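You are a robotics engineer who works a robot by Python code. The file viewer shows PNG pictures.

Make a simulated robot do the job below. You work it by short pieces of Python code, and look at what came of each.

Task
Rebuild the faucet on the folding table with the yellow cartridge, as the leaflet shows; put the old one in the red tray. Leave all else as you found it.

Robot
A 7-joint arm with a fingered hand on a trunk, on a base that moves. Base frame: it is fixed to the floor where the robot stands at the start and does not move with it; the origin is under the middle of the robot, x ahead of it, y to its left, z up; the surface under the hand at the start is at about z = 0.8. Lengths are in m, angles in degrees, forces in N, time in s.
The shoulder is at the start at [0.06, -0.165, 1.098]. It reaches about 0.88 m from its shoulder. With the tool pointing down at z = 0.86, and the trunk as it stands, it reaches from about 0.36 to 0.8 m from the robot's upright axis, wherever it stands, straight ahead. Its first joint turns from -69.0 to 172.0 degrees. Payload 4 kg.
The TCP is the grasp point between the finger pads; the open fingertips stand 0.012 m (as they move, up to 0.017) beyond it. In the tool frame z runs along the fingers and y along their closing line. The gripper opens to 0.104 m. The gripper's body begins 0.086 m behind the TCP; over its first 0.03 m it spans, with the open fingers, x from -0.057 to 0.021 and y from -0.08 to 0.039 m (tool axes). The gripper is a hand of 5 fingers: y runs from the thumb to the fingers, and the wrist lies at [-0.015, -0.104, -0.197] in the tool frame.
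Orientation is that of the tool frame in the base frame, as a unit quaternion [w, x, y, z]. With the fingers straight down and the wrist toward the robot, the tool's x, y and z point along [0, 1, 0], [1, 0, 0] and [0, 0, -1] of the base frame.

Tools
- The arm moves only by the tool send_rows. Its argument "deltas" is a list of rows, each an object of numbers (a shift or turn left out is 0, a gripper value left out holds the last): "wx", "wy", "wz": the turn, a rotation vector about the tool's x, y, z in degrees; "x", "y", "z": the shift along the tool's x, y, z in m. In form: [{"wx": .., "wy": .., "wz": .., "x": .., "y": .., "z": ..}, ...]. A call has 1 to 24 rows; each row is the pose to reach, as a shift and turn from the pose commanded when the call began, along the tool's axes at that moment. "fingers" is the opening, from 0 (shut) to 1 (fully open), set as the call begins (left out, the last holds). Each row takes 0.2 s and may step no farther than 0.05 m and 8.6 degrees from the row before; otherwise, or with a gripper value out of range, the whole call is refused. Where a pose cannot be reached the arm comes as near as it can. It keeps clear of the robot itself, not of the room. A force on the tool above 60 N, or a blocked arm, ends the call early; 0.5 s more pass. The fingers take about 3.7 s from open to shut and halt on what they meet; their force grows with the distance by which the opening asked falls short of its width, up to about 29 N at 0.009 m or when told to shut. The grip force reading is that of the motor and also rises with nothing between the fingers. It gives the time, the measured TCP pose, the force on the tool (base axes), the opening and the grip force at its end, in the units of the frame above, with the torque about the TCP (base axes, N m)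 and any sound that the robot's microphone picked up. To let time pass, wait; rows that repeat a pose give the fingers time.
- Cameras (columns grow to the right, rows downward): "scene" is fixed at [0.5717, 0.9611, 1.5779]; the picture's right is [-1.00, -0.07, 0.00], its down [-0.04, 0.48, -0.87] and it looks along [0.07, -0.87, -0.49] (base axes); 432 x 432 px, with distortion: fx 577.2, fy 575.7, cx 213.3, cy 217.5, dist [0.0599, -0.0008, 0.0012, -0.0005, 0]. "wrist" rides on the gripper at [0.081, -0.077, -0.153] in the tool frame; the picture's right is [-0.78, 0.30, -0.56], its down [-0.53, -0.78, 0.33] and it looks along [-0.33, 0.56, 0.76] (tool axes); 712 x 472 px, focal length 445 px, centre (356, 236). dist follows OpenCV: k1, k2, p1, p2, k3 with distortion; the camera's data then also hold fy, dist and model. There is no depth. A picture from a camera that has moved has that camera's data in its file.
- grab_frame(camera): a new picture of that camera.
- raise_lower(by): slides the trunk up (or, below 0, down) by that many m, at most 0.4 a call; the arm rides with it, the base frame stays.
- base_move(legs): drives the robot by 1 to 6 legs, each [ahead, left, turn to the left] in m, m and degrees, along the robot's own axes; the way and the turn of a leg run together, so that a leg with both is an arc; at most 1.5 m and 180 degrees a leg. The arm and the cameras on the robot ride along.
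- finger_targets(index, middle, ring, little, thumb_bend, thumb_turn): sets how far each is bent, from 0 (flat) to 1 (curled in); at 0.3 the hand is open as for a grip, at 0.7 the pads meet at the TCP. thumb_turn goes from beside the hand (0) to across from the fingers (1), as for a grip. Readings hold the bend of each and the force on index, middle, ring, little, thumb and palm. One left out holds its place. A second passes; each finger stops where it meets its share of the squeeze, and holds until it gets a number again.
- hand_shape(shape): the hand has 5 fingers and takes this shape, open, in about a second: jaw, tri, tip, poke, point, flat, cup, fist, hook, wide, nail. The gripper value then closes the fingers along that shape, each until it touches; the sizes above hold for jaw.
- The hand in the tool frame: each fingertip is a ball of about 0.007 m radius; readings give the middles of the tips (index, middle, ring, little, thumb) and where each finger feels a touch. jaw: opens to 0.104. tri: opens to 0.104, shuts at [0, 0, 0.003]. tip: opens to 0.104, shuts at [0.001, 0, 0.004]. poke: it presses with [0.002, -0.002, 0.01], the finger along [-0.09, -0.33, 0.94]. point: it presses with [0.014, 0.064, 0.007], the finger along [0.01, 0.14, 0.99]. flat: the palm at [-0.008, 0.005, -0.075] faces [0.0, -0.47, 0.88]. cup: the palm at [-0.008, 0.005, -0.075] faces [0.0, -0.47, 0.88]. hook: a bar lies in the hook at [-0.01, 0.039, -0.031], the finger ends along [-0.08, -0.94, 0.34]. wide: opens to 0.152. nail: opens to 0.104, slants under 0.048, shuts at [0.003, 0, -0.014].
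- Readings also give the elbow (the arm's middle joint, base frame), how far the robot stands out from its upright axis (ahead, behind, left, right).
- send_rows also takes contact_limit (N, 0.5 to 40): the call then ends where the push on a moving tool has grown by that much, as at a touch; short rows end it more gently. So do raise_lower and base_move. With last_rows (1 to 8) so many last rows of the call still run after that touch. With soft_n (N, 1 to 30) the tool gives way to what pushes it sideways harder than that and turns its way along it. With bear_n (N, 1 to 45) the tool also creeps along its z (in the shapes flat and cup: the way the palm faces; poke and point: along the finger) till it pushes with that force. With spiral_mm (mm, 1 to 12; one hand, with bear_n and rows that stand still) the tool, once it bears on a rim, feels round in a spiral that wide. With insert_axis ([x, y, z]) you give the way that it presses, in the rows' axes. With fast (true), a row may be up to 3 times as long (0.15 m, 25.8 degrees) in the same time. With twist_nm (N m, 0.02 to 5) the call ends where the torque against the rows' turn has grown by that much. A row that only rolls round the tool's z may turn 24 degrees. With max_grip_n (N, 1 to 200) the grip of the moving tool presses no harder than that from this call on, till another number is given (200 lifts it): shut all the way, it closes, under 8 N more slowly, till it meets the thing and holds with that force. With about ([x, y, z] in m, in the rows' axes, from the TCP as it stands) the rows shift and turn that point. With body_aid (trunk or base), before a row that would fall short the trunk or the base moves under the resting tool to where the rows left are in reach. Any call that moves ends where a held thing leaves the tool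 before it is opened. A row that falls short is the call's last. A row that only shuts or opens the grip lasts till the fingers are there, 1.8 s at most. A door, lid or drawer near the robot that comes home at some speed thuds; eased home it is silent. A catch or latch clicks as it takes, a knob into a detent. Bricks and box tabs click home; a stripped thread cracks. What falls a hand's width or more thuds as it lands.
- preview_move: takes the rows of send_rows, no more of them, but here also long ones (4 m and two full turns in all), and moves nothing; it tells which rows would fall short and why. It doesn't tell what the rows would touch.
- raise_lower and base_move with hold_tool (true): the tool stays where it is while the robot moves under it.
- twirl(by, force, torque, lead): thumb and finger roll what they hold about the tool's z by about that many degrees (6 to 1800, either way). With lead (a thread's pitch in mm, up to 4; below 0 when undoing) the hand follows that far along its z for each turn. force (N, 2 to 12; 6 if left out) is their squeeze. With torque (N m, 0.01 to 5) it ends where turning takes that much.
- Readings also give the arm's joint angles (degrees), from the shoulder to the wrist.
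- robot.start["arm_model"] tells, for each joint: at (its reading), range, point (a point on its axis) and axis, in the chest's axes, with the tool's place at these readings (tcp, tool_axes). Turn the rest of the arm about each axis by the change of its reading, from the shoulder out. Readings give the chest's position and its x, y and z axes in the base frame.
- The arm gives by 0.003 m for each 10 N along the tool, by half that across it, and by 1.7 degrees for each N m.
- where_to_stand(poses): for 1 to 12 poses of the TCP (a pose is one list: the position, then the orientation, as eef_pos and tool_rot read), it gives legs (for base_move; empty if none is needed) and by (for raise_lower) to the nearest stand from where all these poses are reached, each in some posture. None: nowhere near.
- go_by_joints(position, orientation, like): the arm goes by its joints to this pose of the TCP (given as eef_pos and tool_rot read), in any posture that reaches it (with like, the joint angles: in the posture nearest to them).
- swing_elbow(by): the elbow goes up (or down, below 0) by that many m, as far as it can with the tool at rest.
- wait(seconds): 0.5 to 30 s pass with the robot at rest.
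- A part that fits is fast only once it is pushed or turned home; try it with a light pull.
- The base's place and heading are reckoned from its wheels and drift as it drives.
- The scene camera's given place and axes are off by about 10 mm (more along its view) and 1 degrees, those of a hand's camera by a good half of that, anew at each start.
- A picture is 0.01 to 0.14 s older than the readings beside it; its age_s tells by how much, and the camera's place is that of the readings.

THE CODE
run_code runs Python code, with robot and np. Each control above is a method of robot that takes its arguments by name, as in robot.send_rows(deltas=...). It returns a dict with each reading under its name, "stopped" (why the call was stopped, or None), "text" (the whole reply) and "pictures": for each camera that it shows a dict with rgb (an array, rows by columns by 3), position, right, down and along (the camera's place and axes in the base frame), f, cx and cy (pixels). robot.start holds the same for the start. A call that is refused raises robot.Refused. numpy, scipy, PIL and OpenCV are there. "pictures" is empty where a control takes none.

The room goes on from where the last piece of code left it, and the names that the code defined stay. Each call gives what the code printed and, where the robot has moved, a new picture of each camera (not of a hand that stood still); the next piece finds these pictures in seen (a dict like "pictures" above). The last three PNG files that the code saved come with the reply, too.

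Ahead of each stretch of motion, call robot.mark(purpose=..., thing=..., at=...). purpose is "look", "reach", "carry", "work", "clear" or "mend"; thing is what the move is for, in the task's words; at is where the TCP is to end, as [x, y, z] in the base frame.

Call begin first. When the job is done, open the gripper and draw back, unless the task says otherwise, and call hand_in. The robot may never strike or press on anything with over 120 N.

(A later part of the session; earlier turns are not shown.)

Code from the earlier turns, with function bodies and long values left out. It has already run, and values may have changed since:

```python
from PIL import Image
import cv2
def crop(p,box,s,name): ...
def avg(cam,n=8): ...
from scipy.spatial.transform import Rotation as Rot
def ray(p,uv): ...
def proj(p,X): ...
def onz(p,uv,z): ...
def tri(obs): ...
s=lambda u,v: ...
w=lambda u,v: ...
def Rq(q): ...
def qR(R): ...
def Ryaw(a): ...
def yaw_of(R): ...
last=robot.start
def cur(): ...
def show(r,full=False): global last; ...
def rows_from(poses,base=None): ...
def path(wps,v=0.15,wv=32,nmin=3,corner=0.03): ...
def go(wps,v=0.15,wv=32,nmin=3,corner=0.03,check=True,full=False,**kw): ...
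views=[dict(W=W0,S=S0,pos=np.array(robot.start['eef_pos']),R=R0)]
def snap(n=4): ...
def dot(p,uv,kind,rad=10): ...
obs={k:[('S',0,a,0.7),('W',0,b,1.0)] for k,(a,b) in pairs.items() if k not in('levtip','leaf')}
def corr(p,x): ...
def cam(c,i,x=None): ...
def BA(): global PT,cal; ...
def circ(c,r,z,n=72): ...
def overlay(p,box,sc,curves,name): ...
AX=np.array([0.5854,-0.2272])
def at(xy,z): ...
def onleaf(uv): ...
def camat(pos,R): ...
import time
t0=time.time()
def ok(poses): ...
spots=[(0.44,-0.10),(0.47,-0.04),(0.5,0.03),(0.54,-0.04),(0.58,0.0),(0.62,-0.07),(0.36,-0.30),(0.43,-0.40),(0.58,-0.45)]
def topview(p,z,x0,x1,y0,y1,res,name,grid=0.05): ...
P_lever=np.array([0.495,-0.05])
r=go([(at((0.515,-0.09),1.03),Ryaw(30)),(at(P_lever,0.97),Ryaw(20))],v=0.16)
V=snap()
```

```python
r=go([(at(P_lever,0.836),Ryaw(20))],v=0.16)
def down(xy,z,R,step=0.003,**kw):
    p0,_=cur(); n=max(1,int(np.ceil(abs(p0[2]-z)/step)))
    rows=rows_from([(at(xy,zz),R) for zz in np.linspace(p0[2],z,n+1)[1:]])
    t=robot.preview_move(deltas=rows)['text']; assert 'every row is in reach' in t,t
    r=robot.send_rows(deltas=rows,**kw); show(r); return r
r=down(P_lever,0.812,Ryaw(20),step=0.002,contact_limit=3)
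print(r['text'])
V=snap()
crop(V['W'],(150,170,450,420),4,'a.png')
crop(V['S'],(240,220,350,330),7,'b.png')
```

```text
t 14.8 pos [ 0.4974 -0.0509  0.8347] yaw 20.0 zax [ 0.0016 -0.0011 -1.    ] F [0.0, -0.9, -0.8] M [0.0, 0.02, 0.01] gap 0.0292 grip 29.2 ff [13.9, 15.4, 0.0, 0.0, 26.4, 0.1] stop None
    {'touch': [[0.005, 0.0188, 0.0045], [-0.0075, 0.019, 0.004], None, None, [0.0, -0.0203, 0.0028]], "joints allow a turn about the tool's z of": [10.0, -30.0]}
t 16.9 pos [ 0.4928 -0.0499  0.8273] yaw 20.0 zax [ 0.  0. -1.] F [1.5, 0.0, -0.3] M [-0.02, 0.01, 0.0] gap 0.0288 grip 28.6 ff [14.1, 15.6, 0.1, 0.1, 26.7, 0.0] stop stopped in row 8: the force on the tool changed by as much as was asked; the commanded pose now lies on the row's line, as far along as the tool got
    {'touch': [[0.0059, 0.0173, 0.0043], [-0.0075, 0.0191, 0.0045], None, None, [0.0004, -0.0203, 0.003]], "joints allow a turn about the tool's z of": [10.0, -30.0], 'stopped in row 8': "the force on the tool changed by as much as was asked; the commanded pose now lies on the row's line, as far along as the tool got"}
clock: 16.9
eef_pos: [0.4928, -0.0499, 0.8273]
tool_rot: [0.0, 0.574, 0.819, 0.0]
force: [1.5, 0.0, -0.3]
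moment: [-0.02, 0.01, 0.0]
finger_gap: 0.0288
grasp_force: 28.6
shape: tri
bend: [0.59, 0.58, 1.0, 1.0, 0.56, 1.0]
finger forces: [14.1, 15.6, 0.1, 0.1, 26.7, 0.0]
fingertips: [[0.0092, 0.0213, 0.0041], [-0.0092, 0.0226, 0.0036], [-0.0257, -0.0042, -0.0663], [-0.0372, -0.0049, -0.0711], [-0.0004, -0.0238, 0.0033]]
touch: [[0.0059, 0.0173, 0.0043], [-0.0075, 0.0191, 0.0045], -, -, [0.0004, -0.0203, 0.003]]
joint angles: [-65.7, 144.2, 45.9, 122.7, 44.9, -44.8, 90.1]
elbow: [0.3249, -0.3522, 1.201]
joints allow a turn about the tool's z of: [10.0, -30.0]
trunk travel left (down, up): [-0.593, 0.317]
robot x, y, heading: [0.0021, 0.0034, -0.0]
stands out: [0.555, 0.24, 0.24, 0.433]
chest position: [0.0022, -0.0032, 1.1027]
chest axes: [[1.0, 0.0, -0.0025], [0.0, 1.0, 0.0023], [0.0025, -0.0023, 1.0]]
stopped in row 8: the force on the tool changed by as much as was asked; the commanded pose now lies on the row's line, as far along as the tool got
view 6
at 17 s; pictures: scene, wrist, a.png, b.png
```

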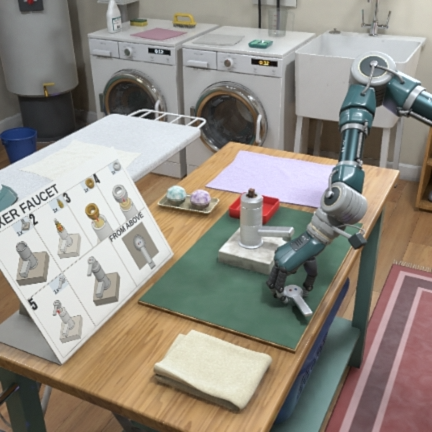

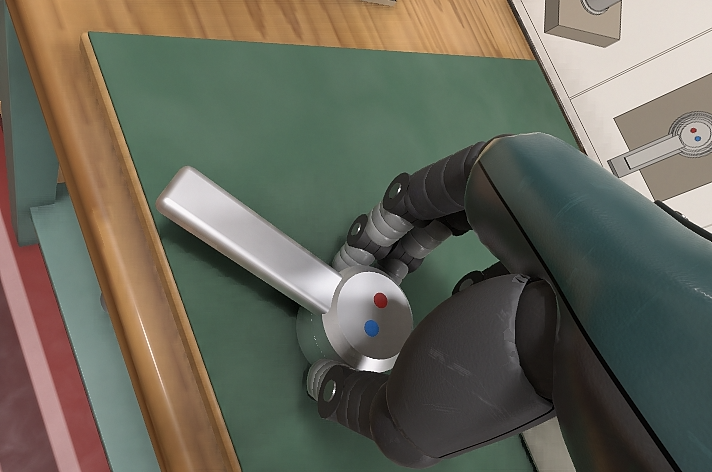

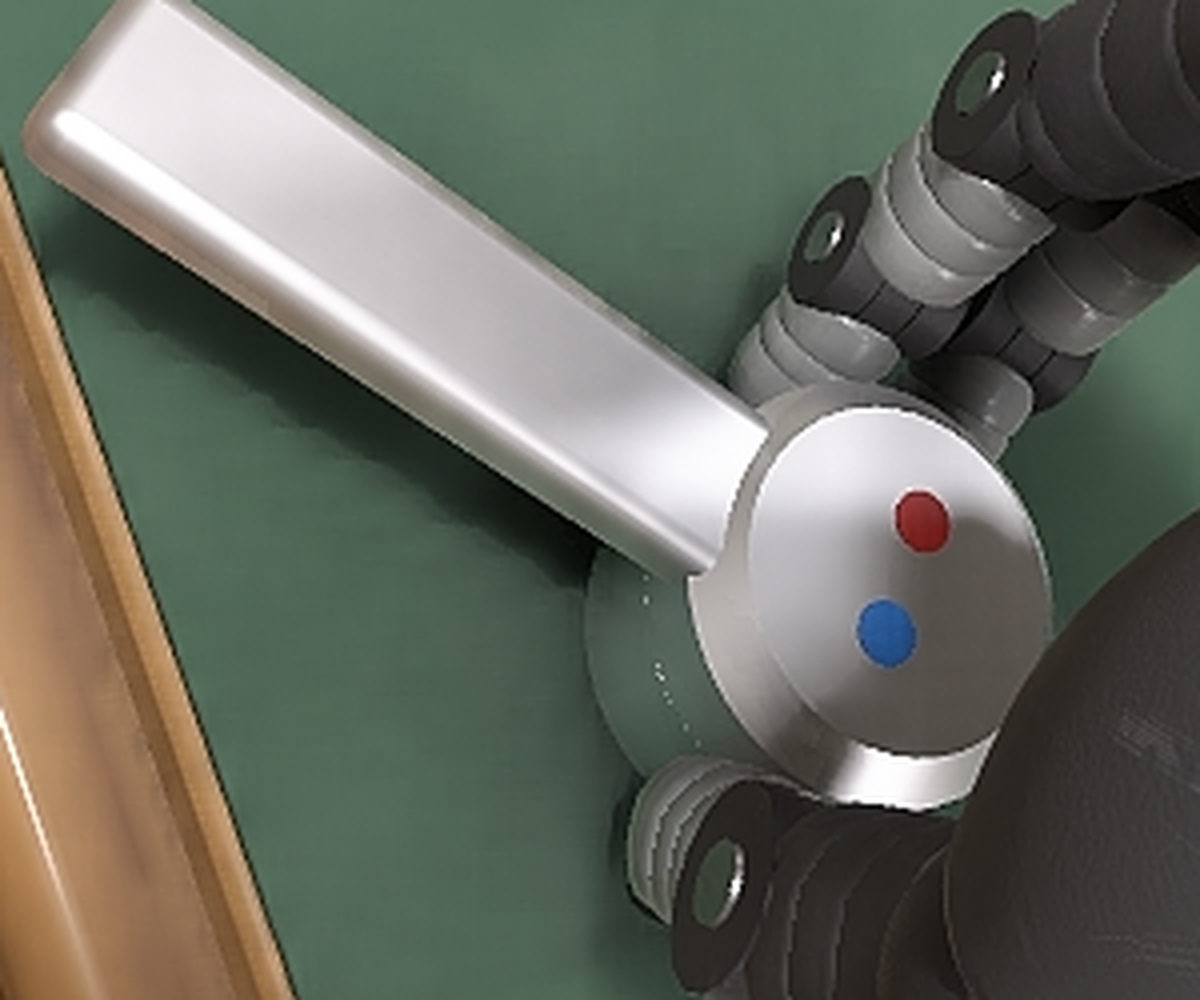

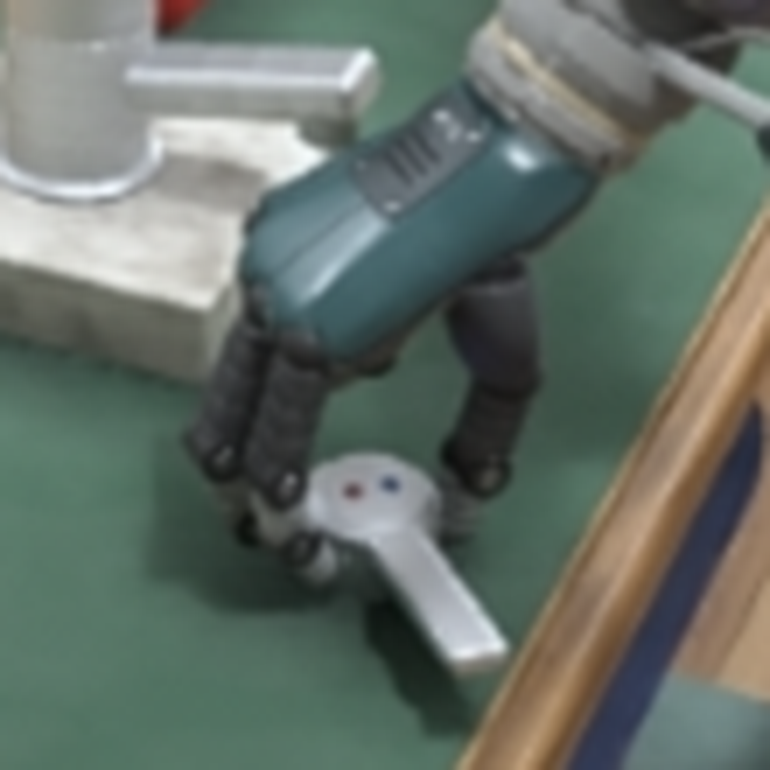

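```python
g=robot.grab_frame(camera='wrist'); print(g.keys())
for v in views:
    print(v['R'].inv().apply(v['W']['position']-v['pos']), v['R'].inv().apply(v['W']['along']))
D_lever=cur()
robot.mark(purpose='clear',thing='faucet lever',at=[0.495,-0.05,0.9])
r=robot.send_rows(deltas=[{}],fingers=0.58); show(r)
V=snap()
crop(V['W'],(150,170,450,420),4,'a.png')
print(dot(V['W'],(380,300),'r',12),dot(V['W'],(371,328),'b',12),dot(views[3]['W'],(380,300),'r',12),dot(views[3]['W'],(371,328),'b',12))
cs=[circ(AX,.0135,0.9705),circ(AX,.0235,.9705),circ(AX,.027,.967),circ(AX,.027,.953)]
overlay(cam('W',4),(180,280,340,420),7,cs,'b.png');overlay(cam('S',7),(230,170,300,260),11,cs,'c.png')
```

```text
dict_keys(['stopped', 'text', 'taken', 'pictures'])
[ 0.0821 -0.0766 -0.1528] [-0.3331  0.5555  0.7619]
[ 0.0819 -0.0747 -0.1529] [-0.3339  0.5553  0.7617]
[ 0.0823 -0.0756 -0.153 ] [-0.3343  0.5551  0.7617]
[ 0.0824 -0.0757 -0.1529] [-0.3346  0.555   0.7616]
[ 0.0824 -0.0781 -0.1523] [-0.3338  0.5544  0.7623]
[ 0.0814 -0.0762 -0.1529] [-0.3349  0.5561  0.7606]
[ 0.0813 -0.0769 -0.1515] [-0.3345  0.5572  0.76  ]
t 18.5 pos [ 0.4927 -0.0498  0.8271] yaw 20.0 zax [ 0.  0. -1.] F [0.0, -0.2, -1.0] M [-0.03, 0.04, -0.01] gap 0.0601 grip 0.1 ff [0.1, 0.1, 0.0, 0.1, 0.1, 0.1] stop None
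    {'mean force': [0.1, -0.22, 0.05], "joints allow a turn about the tool's z of": [10.0, -30.0]}
view 7
(382.4274016953934, 304.3232599379341) (373.29448144624166, 332.1509990485252) (379.14490337704876, 299.5804576733643) (370.1202044658146, 327.81047504564475)
at 19 s; pictures: scene, wrist, a.png, b.png, c.png
```

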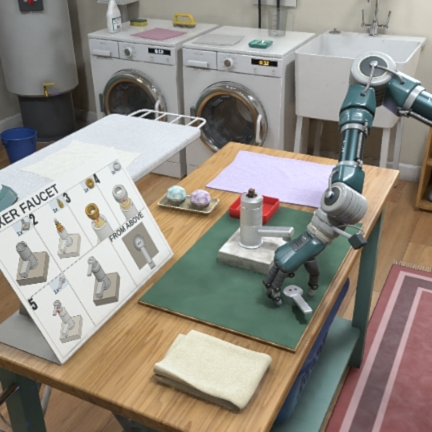

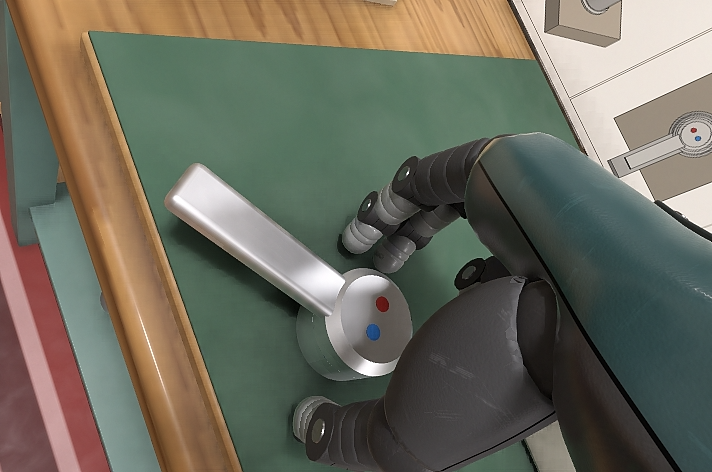

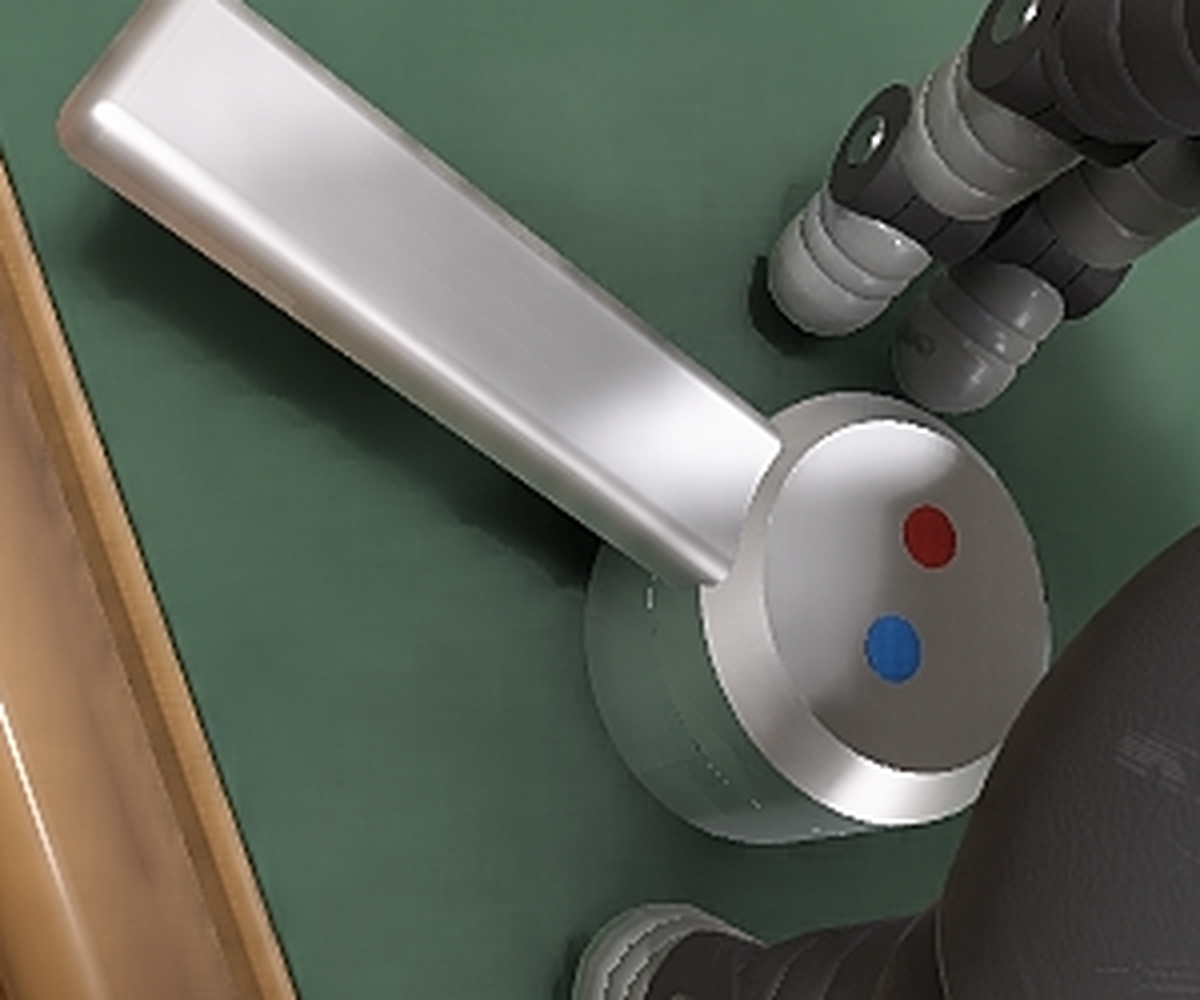

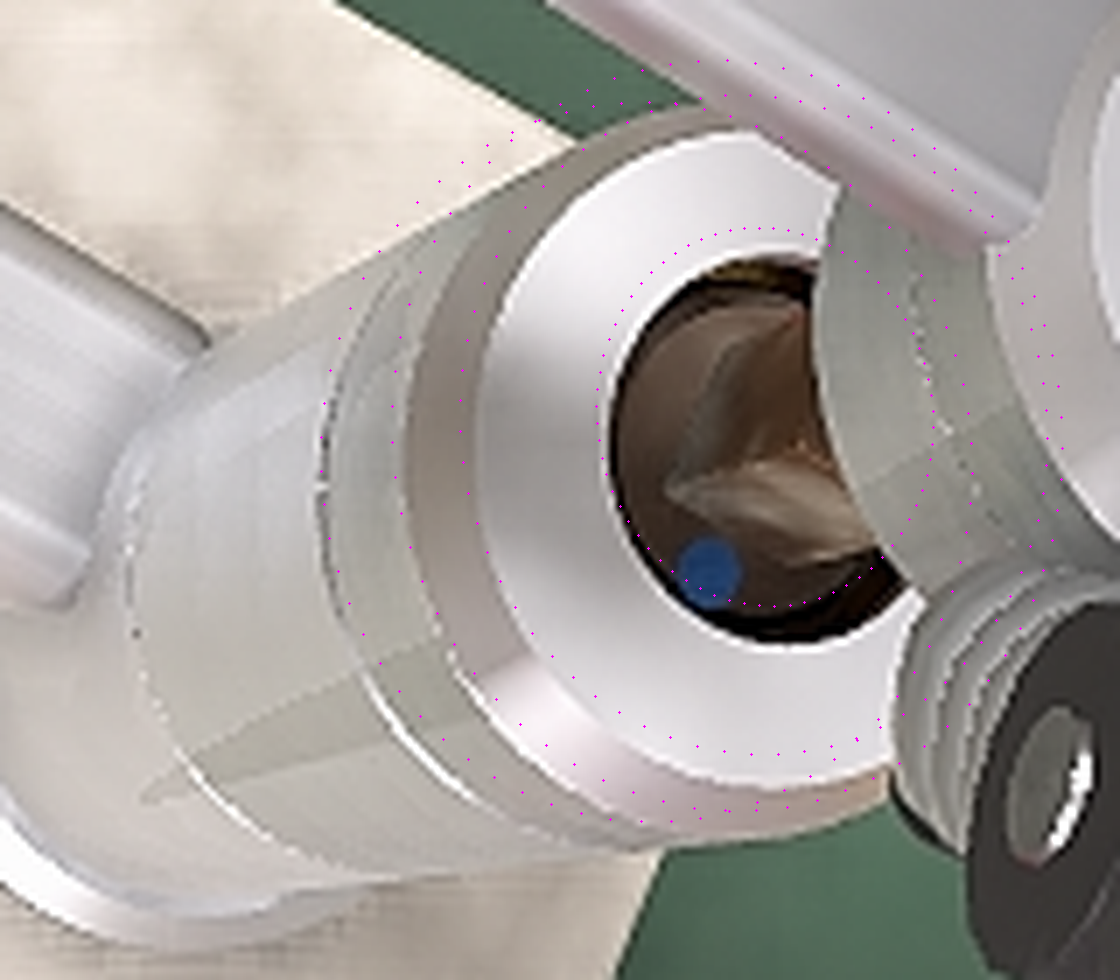

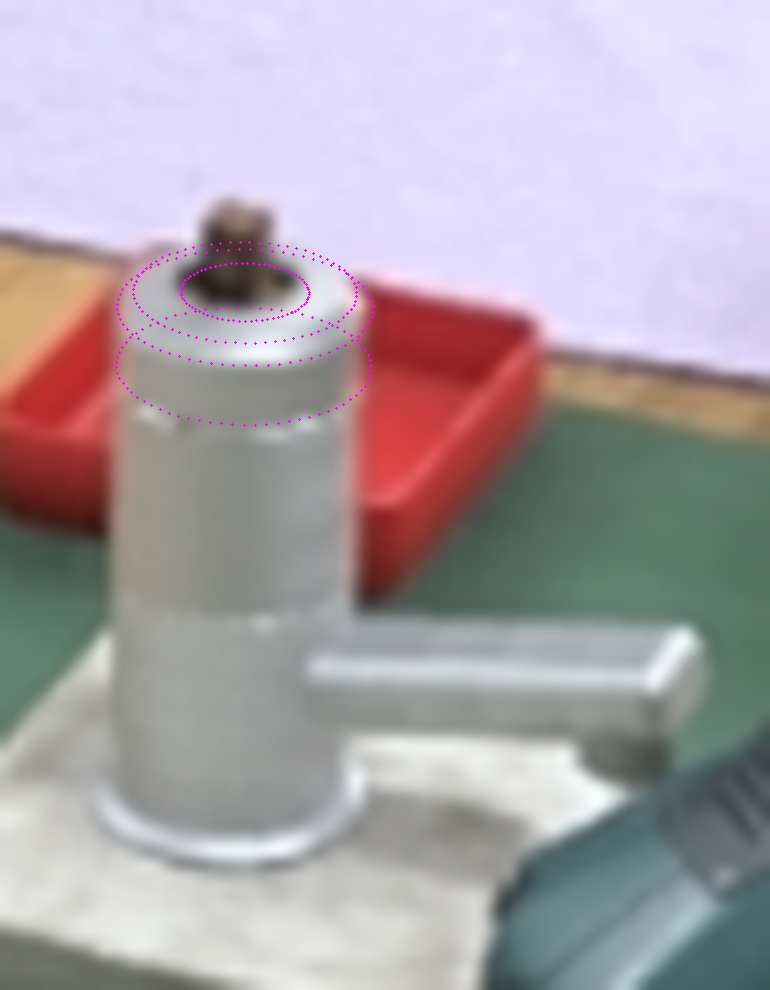

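```python
def gray(p): return cv2.cvtColor(p['rgb'],cv2.COLOR_RGB2GRAY).astype(np.float32)
def shift(a,b,box):
    A=gray(a);B=gray(b); x0,y0,x1,y1=box
    M=np.array([[1,0,x0],[0,1,y0]],np.float32)
    cc,M=cv2.findTransformECC(A[y0:y1,x0:x1],B,M,cv2.MOTION_TRANSLATION,(3,100,1e-6),None,3)
    return M[:,2]-[x0,y0],round(cc,4)
for i in range(1,8): print(i,shift(views[0]['S'],views[i]['S'],(214,236,252,272)),shift(views[0]['S'],views[i]['S'],(236,214,268,228)),shift(views[0]['S'],views[i]['S'],(100,220,170,280)))
for i in (1,2,3,4):
    print(i,proj(cam('W',i),[PT['slab--'],PT['slab-+'],PT['mat2'],PT['leaf2']]).round(1).tolist())
def tiles(items,name,h=12,sc=10,ncol=4):
    ims=[]
    for p,uv in items:
        u,v=int(round(uv[0])),int(round(uv[1]))
        im=np.array(Image.fromarray(p['rgb']).crop((u-h,v-h,u+h,v+h)).resize((2*h*sc,2*h*sc),Image.BICUBIC))
        cv2.drawMarker(im,(int((uv[0]-u+h)*sc),int((uv[1]-v+h)*sc)),(255,0,255),cv2.MARKER_CROSS,14,1); im[0]=0; im[:,0]=0; ims.append(im)
    while len(ims)%ncol: ims.append(ims[0]*0)
    Image.fromarray(np.vstack([np.hstack(ims[i:i+ncol]) for i in range(0,len(ims),ncol)])).save(name)
tiles([(views[i]['W'],proj(cam('W',i),PT[k])[0]) for k in('slab--','slab-+','mat2','leaf2') for i in(1,2,3,4)],'a.png')
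```

```text
1 (array([0.0247, 0.0183]), 0.9978) (array([ 0.1408, -0.0728]), 0.9885) (array([ 0.0159, -0.021 ]), 0.9993)
2 (array([0.1522, 0.1539]), 0.9925) (array([0.12  , 0.0385]), 0.9905) (array([ 0.0046, -0.0059]), 0.999)
3 (array([0.1396, 0.11  ]), 0.9941) (array([0.0939, 0.0409]), 0.9897) (array([ 0.007 , -0.0099]), 0.999)
4 (array([0.0701, 0.0518]), 0.9958) (array([ 0.101 , -0.0766]), 0.9884) (array([ 0.0264, -0.0169]), 0.999)
5 (array([-0.0399, -0.0429]), 0.9973) (array([ 0.0707, -0.084 ]), 0.9837) (array([0.001 , 0.0014]), 0.9996)
6 (array([-0.0512, -0.0462]), 0.9982) (array([ 0.1085, -0.1166]), 0.9864) (array([ 0.0068, -0.0031]), 0.9996)
7 (array([-0.0456, -0.0524]), 0.9982) (array([ 0.1083, -0.1281]), 0.9863) (array([ 0.0039, -0.0015]), 0.9996)
1 [[46.6, 426.8], [161.4, 257.1], [142.2, 27.4], [452.8, 127.5]]
2 [[47.7, 419.0], [177.8, 225.2], [149.3, -21.5], [475.8, 103.8]]
3 [[48.3, 418.5], [178.1, 224.9], [149.5, -21.8], [475.9, 103.7]]
4 [[45.1, 418.3], [163.7, 242.3], [140.1, 9.2], [455.6, 117.3]]
at 19 s; pictures: a.png
```

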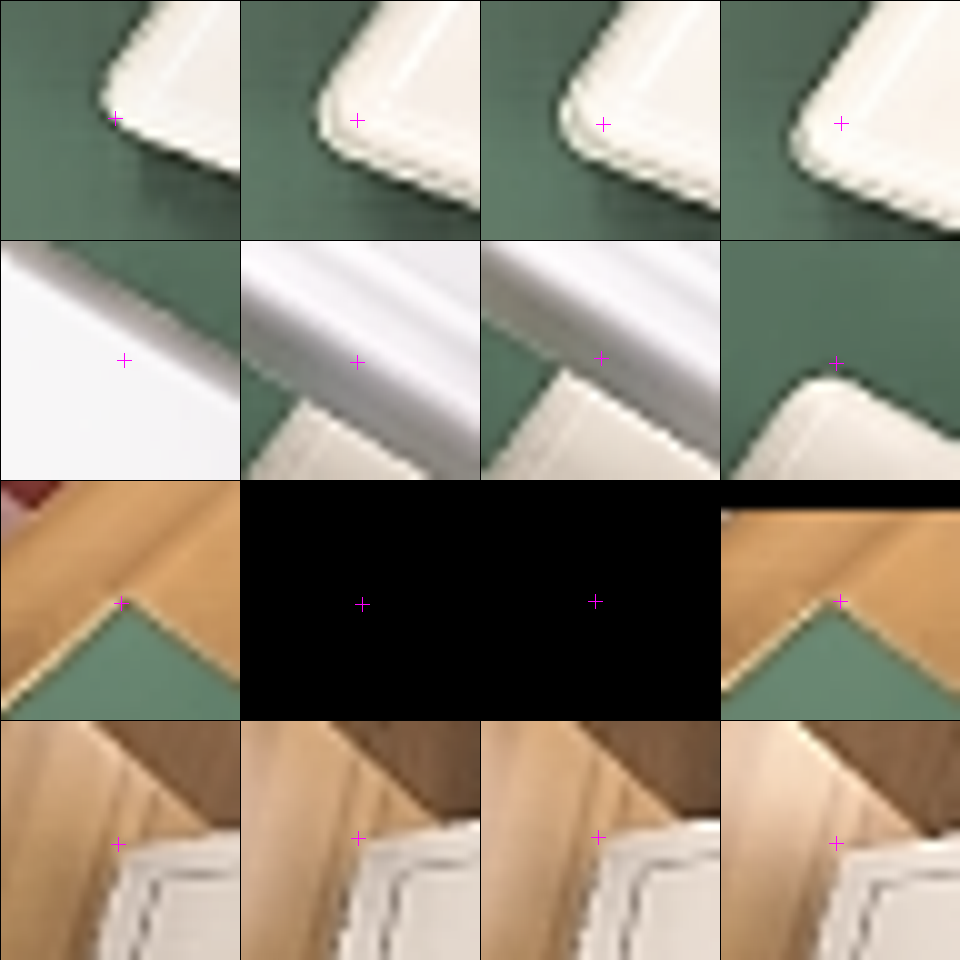

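```python
def Rcam(p): return Rot.from_matrix(np.array([p['right'],p['down'],p['along']]).T)
HE_t=np.mean([v['R'].inv().apply(v['W']['position']-v['pos']) for v in [views[i] for i in(0,1,2,4,5,6)]],0)
HE_R=Rot.concatenate([v['R'].inv()*Rcam(v['W']) for v in [views[i] for i in(0,1,2,4,5,6)]]).mean()
print(HE_t)
def fuse(v):
    R=Rot.concatenate([v['R'],Rcam(v['W'])*HE_R.inv()]).mean()
    pos=(v['pos']+v['W']['position']-R.apply(HE_t))/2
    v['R'],v['pos']=R,pos; v['W']=dict(v['W']); v['W']['position']=pos+R.apply(HE_t)
    v['W']['right'],v['W']['down'],v['W']['along']=(R*HE_R).as_matrix().T
for v in views: fuse(v)
EST=[views[-1]['pos'],views[-1]['R']]   # running estimate of the commanded pose
def meas(): return np.array(last['eef_pos']),Rq(last['tool_rot'])
def cur(): return np.array(EST[0]),EST[1]
def blend(p,R,k):
    EST[0]=EST[0]+k*(p-EST[0]); EST[1]=EST[1]*Rot.from_rotvec(k*(EST[1].inv()*R).as_rotvec())
def run(ps,full=False,k=0.25,**kw):
    rows=rows_from(ps); assert len(rows)<=24,len(rows)
    t=robot.preview_move(deltas=rows)['text']
    if 'every row is in reach' not in t: raise RuntimeError('NOT MOVED '+t)
    p0,R0=cur(); r=robot.send_rows(deltas=rows,**kw); show(r,full); pm,Rm=meas()
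    if r['stopped'] or 'bear_n' in kw or 'soft_n' in kw:
        j=int(np.argmin([np.linalg.norm(p-pm)+0.05*(R.inv()*Rm).magnitude() for p,R in ps])); EST[0]=np.array(ps[j][0],float); EST[0][2]=pm[2]; EST[1]=ps[j][1]
        blend(pm,Rm,1.0 if('soft_n' in kw or 'spiral_mm' in kw or 'twist_nm' in kw) else k)
    else:
        EST[0],EST[1]=np.array(ps[-1][0],float),ps[-1][1]; blend(pm,Rm,k)
    return r
def go(wps,v=0.16,wv=32,nmin=3,corner=0.03,**kw): return run(path(wps,v,wv,nmin,corner),**kw)
def down(xy,z,R,step=0.003,**kw):
    p0,_=cur(); n=max(1,int(np.ceil(abs(p0[2]-z)/step)))
    return run([(at(xy,zz),R) for zz in np.linspace(p0[2],z,n+1)[1:]],**kw)
def snap(n=4):
    v=dict(W=avg('wrist',n),S=avg('scene',n),pos=meas()[0],R=meas()[1]); fuse(v); views.append(v); print('view',len(views)-1,v['pos'],'yaw %.2f'%yaw_of(v['R'])); return v
def grip(f,**kw):
    r=robot.send_rows(deltas=[{}],fingers=f,**kw); show(r); return r
D_lever=cur(); print(D_lever[0])
print('tray',[onz(cam('S',0),uv,0.836) for uv in[(229.3,208.3),(265,215.8),(278.8,199)]],onz(cam('S',0),(264.5,224),0.811))
robot.mark(purpose='reach',thing='chrome cap of the faucet',at=[0.5854,-0.2272,0.9655])
p=cur()[0]
r=go([(at(p,0.93),Ryaw(20)),(at((0.51,-0.09),1.02),Ryaw(18)),(at(AX,1.022),Ryaw(10))],v=0.18,fingers=0.72); print(r['joint angles'])
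V=snap()
overlay(cam('W',8),(190,250,390,430),6,cs,'a.png')
```

```text
[ 0.0819 -0.0763 -0.1526]
[ 0.4926 -0.0502  0.8266]
tray [array([ 0.6499, -0.4177,  0.836 ]), array([ 0.5527, -0.3798,  0.836 ]), array([ 0.5143, -0.4796,  0.836 ])] [ 0.5534 -0.3795  0.811 ]
t 21.4 pos [ 0.5874 -0.2273  1.0225] yaw 10.0 zax [-0.0087  0.0021 -1.    ] F [0.0, 0.0, 0.0] M [-0.01, -0.04, 0.0] gap 0.0741 grip 0.0 ff [0.0, 0.0, 0.1, 0.0, 0.1, 0.1] stop None
    {"joints allow a turn about the tool's z of": [100.0, -110.0]}
[-42.9, 127.0, 46.7, 100.7, 96.0, -50.8, 33.6]
view 8 [ 0.5872 -0.2274  1.0221] yaw 10.04
at 21 s; pictures: scene, wrist, a.png
```

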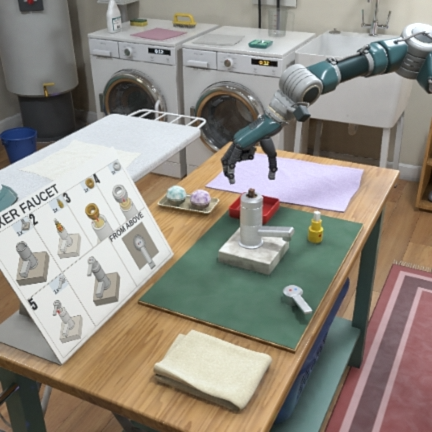

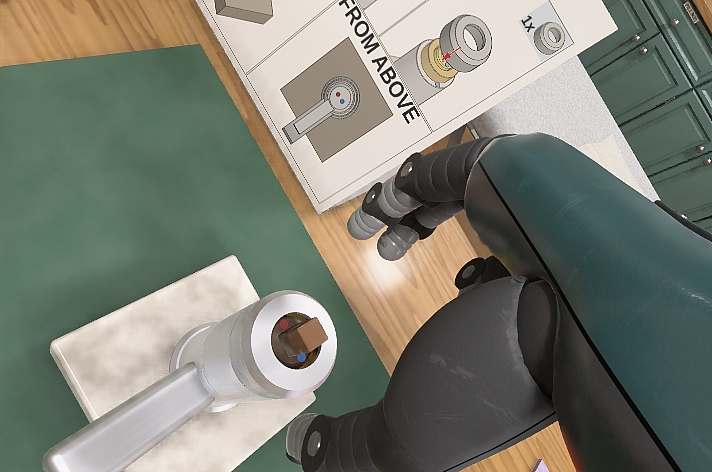

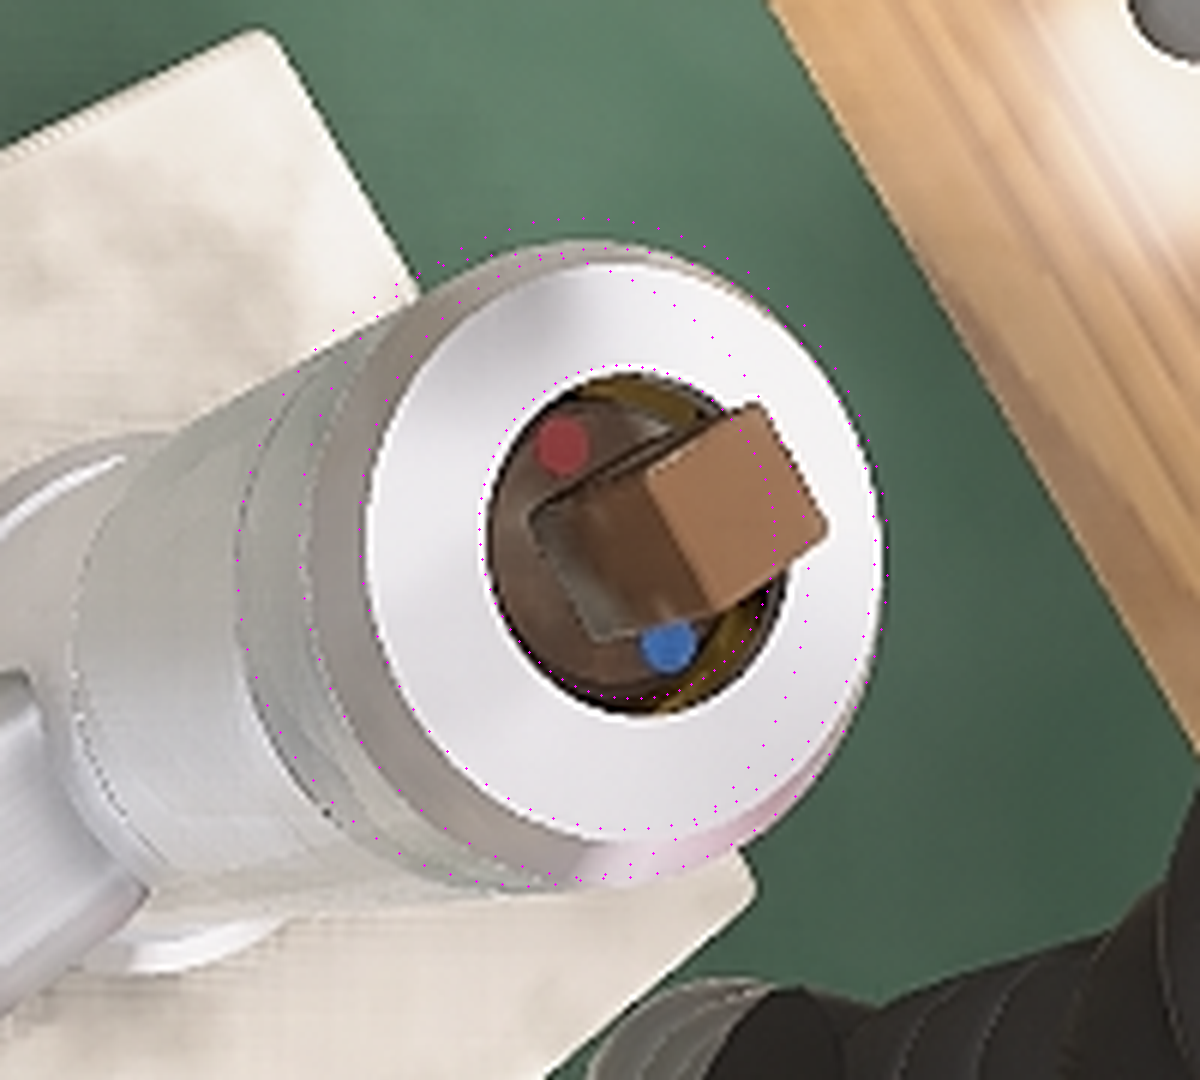

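```python
def anchor(i,seen_xy,true_xy):
    """set the estimate of the TCP from where view i shows a known thing"""
    v=views[i]; d=np.array(true_xy)[:2]-np.array(seen_xy)[:2]; old=cur()[0]
    EST[0]=np.array([v['pos'][0]+d[0],v['pos'][1]+d[1],(v['pos'][2]+old[2])/2]); EST[1]=v['R']; print('anchor',d,old,'->',EST[0])
c=onz(cam('W',8),(190+637/6,250+544/6),0.9705); anchor(8,c,AX)
r=go([(at(AX,0.995),Ryaw(10)),(at(AX,0.9655),Ryaw(10))],v=0.08,corner=0.01)
V=snap(2)
r=grip(0.0)
V=snap()
overlay(cam('W',9),(250,220,450,410),5,cs,'a.png')
crop(V['W'],(250,220,450,410),5,'b.png')
crop(V['S'],(210,140,310,270),7,'c.png')
```

```text
anchor [0.0007 0.0011] [ 0.5859 -0.2272  1.0221] -> [ 0.5879 -0.2263  1.0221]
t 23.1 pos [ 0.585  -0.2291  0.9663] yaw 10.0 zax [ 0.0074 -0.0036 -1.    ] F [-0.5, 1.4, 0.1] M [0.01, 0.01, -0.02] gap 0.0741 grip 0.1 ff [0.1, 0.0, 0.0, 0.0, 0.0, 0.1] stop None
    {"joints allow a turn about the tool's z of": [100.0, -110.0]}
view 9 [ 0.5846 -0.2288  0.9662] yaw 10.03
t 25.2 pos [ 0.5848 -0.229   0.9654] yaw 9.9 zax [ 0.0074 -0.0036 -1.    ] F [0.2, -0.5, 0.1] M [0.0, -0.04, -0.04] gap 0.0392 grip 29.1 ff [13.3, 13.8, 0.0, 0.0, 26.5, 0.1] stop None
    {'mean force': [0.34, 0.11, -0.07], 'touch': [[0.0078, 0.0263, 0.004], [-0.0071, 0.0261, 0.0044], None, None, [0.0007, -0.023, 0.0027]], "joints allow a turn about the tool's z of": [100.0, -110.0]}
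view 10 [ 0.5846 -0.2289  0.9658] yaw 10.06
at 25 s; pictures: scene, wrist, a.png, b.png, c.png
```

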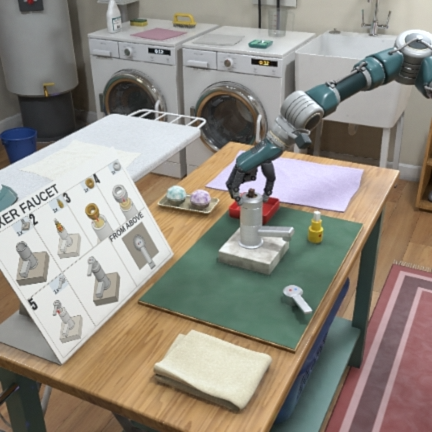

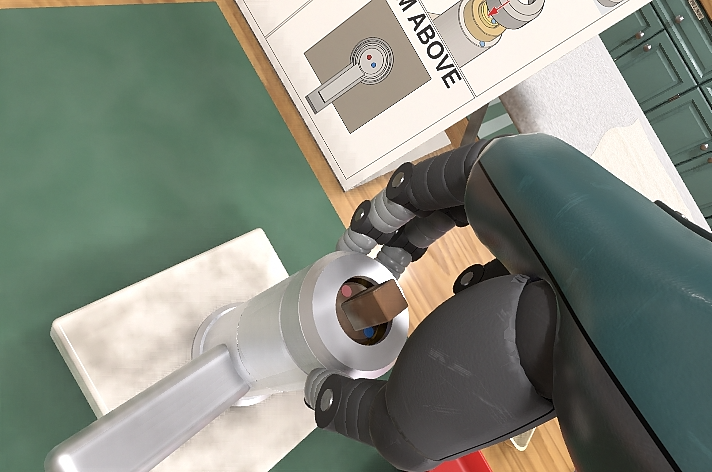

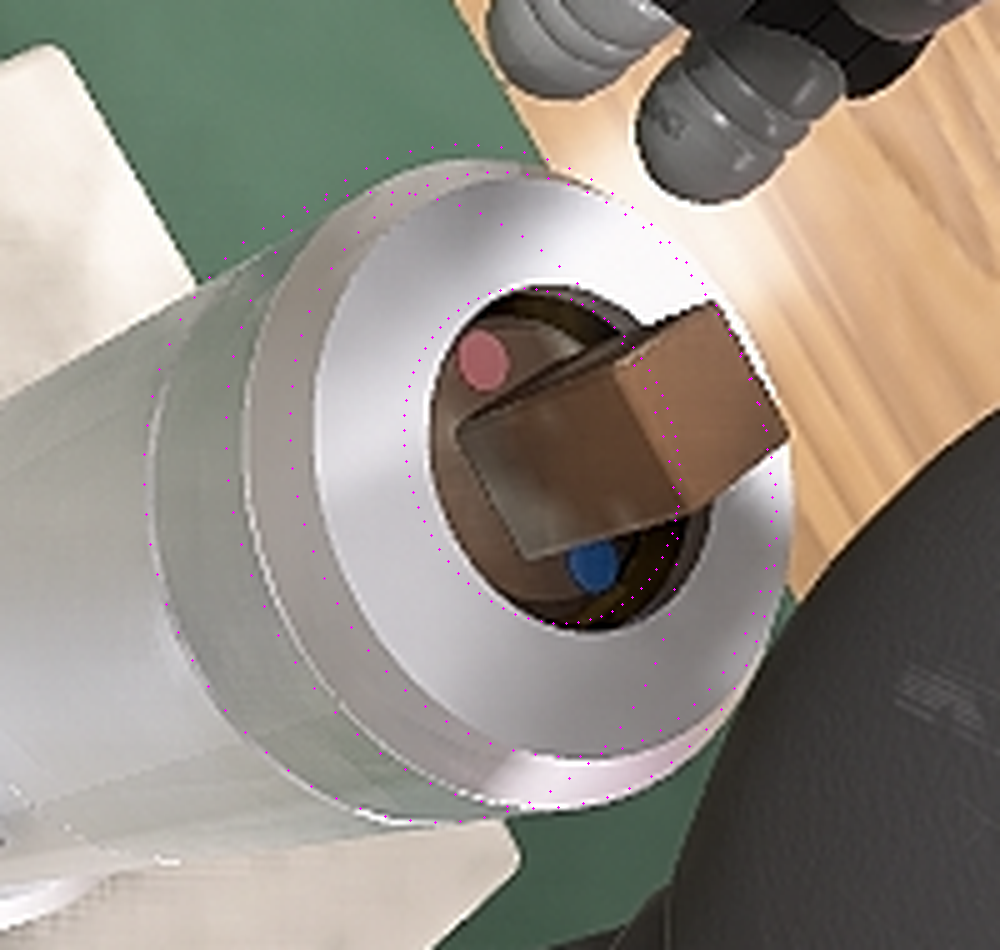

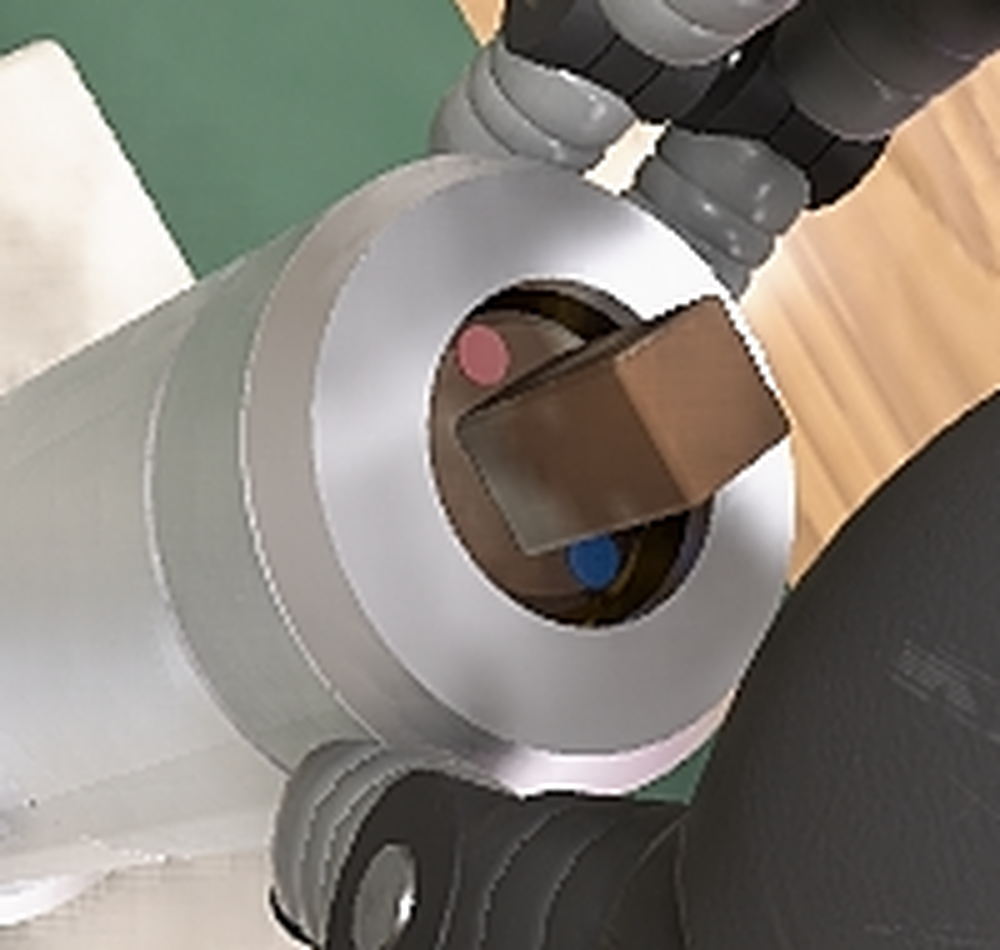

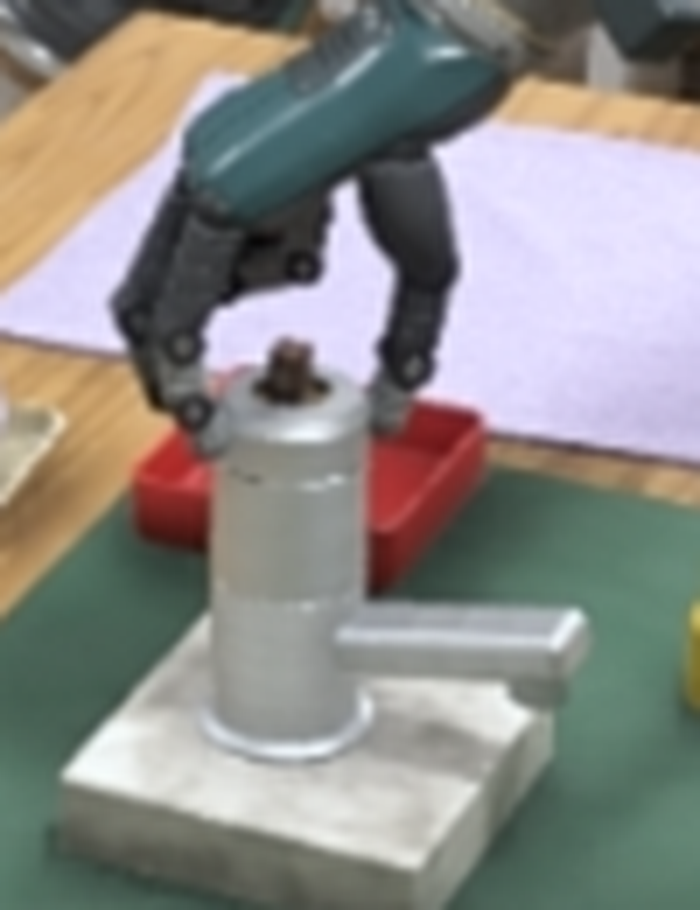

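```python
G_cap=cur(); print(G_cap[0])
robot.mark(purpose='work',thing='chrome cap of the faucet',at=[0.5854,-0.2272,1.018])
r=down(G_cap[0],1.018,G_cap[1],step=0.0045,contact_limit=18); print(r['text'][-300:])
V=snap()
crop(V['W'],(180,220,450,440),4,'a.png')
crop(V['S'],(210,140,310,270),7,'b.png')
```

```text
[ 0.5853 -0.2277  0.9657]
t 28.0 pos [ 0.585  -0.2291  1.0175] yaw 10.0 zax [ 0.0074 -0.0036 -1.    ] F [-0.2, 0.1, 0.7] M [0.01, -0.04, 0.0] gap 0.038 grip 29.0 ff [13.7, 13.8, 0.1, 0.1, 27.0, 0.0] stop None
    {'touch': [[0.0077, 0.0266, 0.0047], [-0.0073, 0.0257, 0.0038], None, None, [0.0004, -0.0232, 0.0027]], "joints allow a turn about the tool's z of": [100.0, -110.0], 'heard': 'pop'}
n about the tool's z of: [100.0, -110.0]
trunk travel left (down, up): [-0.593, 0.317]
robot x, y, heading: [0.0021, 0.0034, -0.0]
stands out: [0.651, 0.24, 0.24, 0.514]
chest position: [0.0023, -0.0036, 1.1029]
chest axes: [[1.0, 0.0, -0.0023], [0.0, 1.0, 0.0032], [0.0023, -0.0032, 1.0]]
heard: pop
view 11 [ 0.5845 -0.2287  1.0177] yaw 10.03
at 28 s; pictures: scene, wrist, a.png, b.png
```

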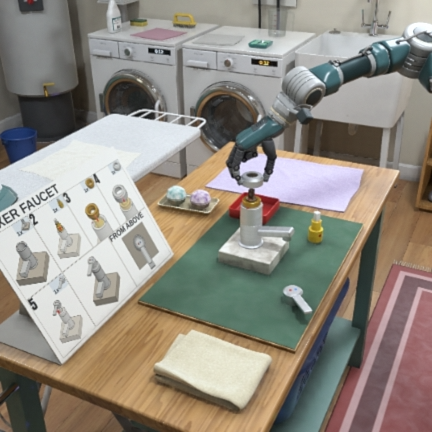

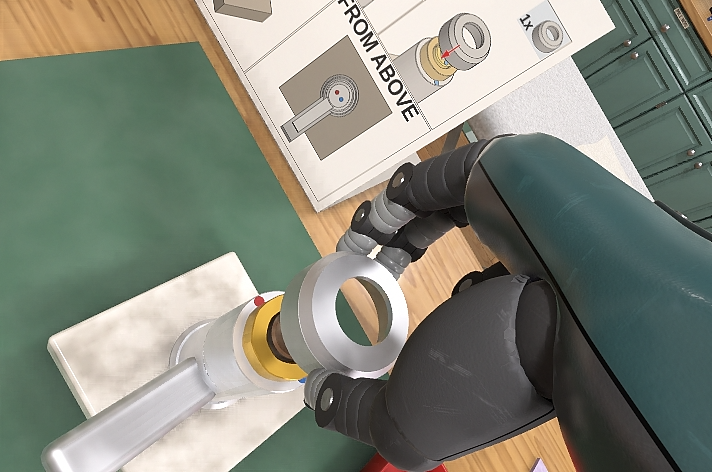

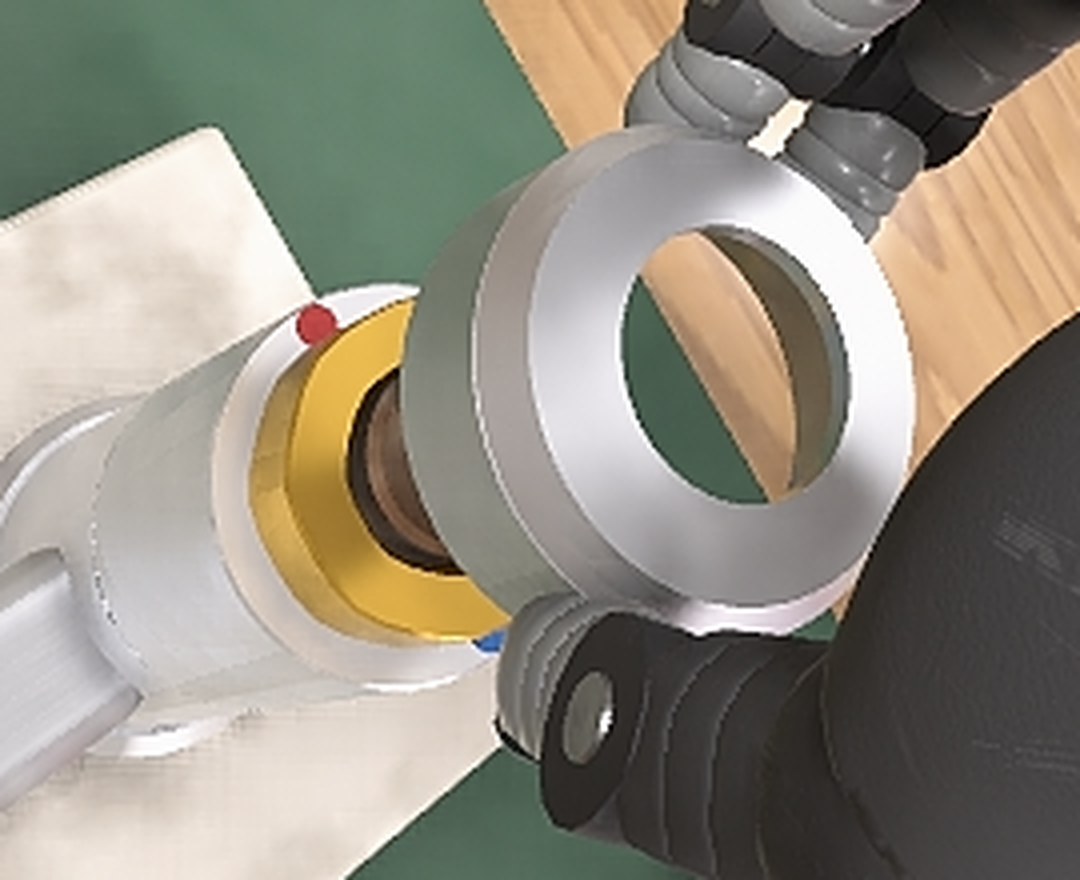

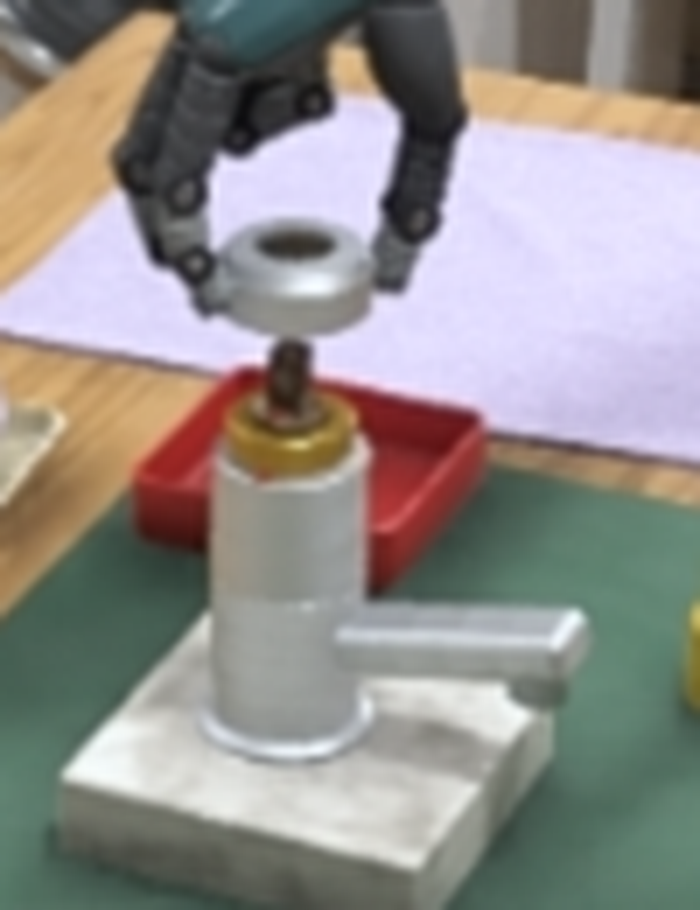

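```python
P_cap=np.array([0.455,-0.412]); Y_cap=5
print(proj(camat(at(P_cap,0.92),Ryaw(5)),[[0.42,-0.315,0.89],[0.42,-0.315,0.81]]))
robot.mark(purpose='carry',thing='chrome cap of the faucet',at=[0.455,-0.412,0.825])
r=go([(at((0.49,-0.385),1.018),Ryaw(6)),(at(P_cap,0.92),Ryaw(5))],v=0.17); print(r['joint angles'])
V=snap()
crop(V['W'],(0,80,330,400),3.5,'a.png')
overlay(cam('W',12),(0,0,712,472),2,[circ(P_cap,.026,.811),circ(P_cap,.06,.811),circ((0.362,-0.39),.02,.811)],'b.png')
```

```text
[[ 64.514  264.2954]
 [ 53.5271 309.828 ]]
t 30.6 pos [ 0.4558 -0.4113  0.9191] yaw 5.1 zax [ 0.0043 -0.0012 -1.    ] F [0.3, 1.2, 1.1] M [-0.01, 0.02, 0.01] gap 0.038 grip 29.3 ff [14.5, 13.9, 0.0, 0.1, 28.0, 0.1] stop None
    {'touch': [[0.0076, 0.026, 0.0036], [-0.0065, 0.0251, 0.0041], None, None, [0.0015, -0.0225, 0.0028]], "joints allow a turn about the tool's z of": [160.0, -180.0]}
[-26.7, 77.6, 37.9, 113.8, 76.3, -67.7, 11.7]
view 12 [ 0.4554 -0.4118  0.9188] yaw 5.15
at 31 s; pictures: scene, wrist, a.png, b.png
```

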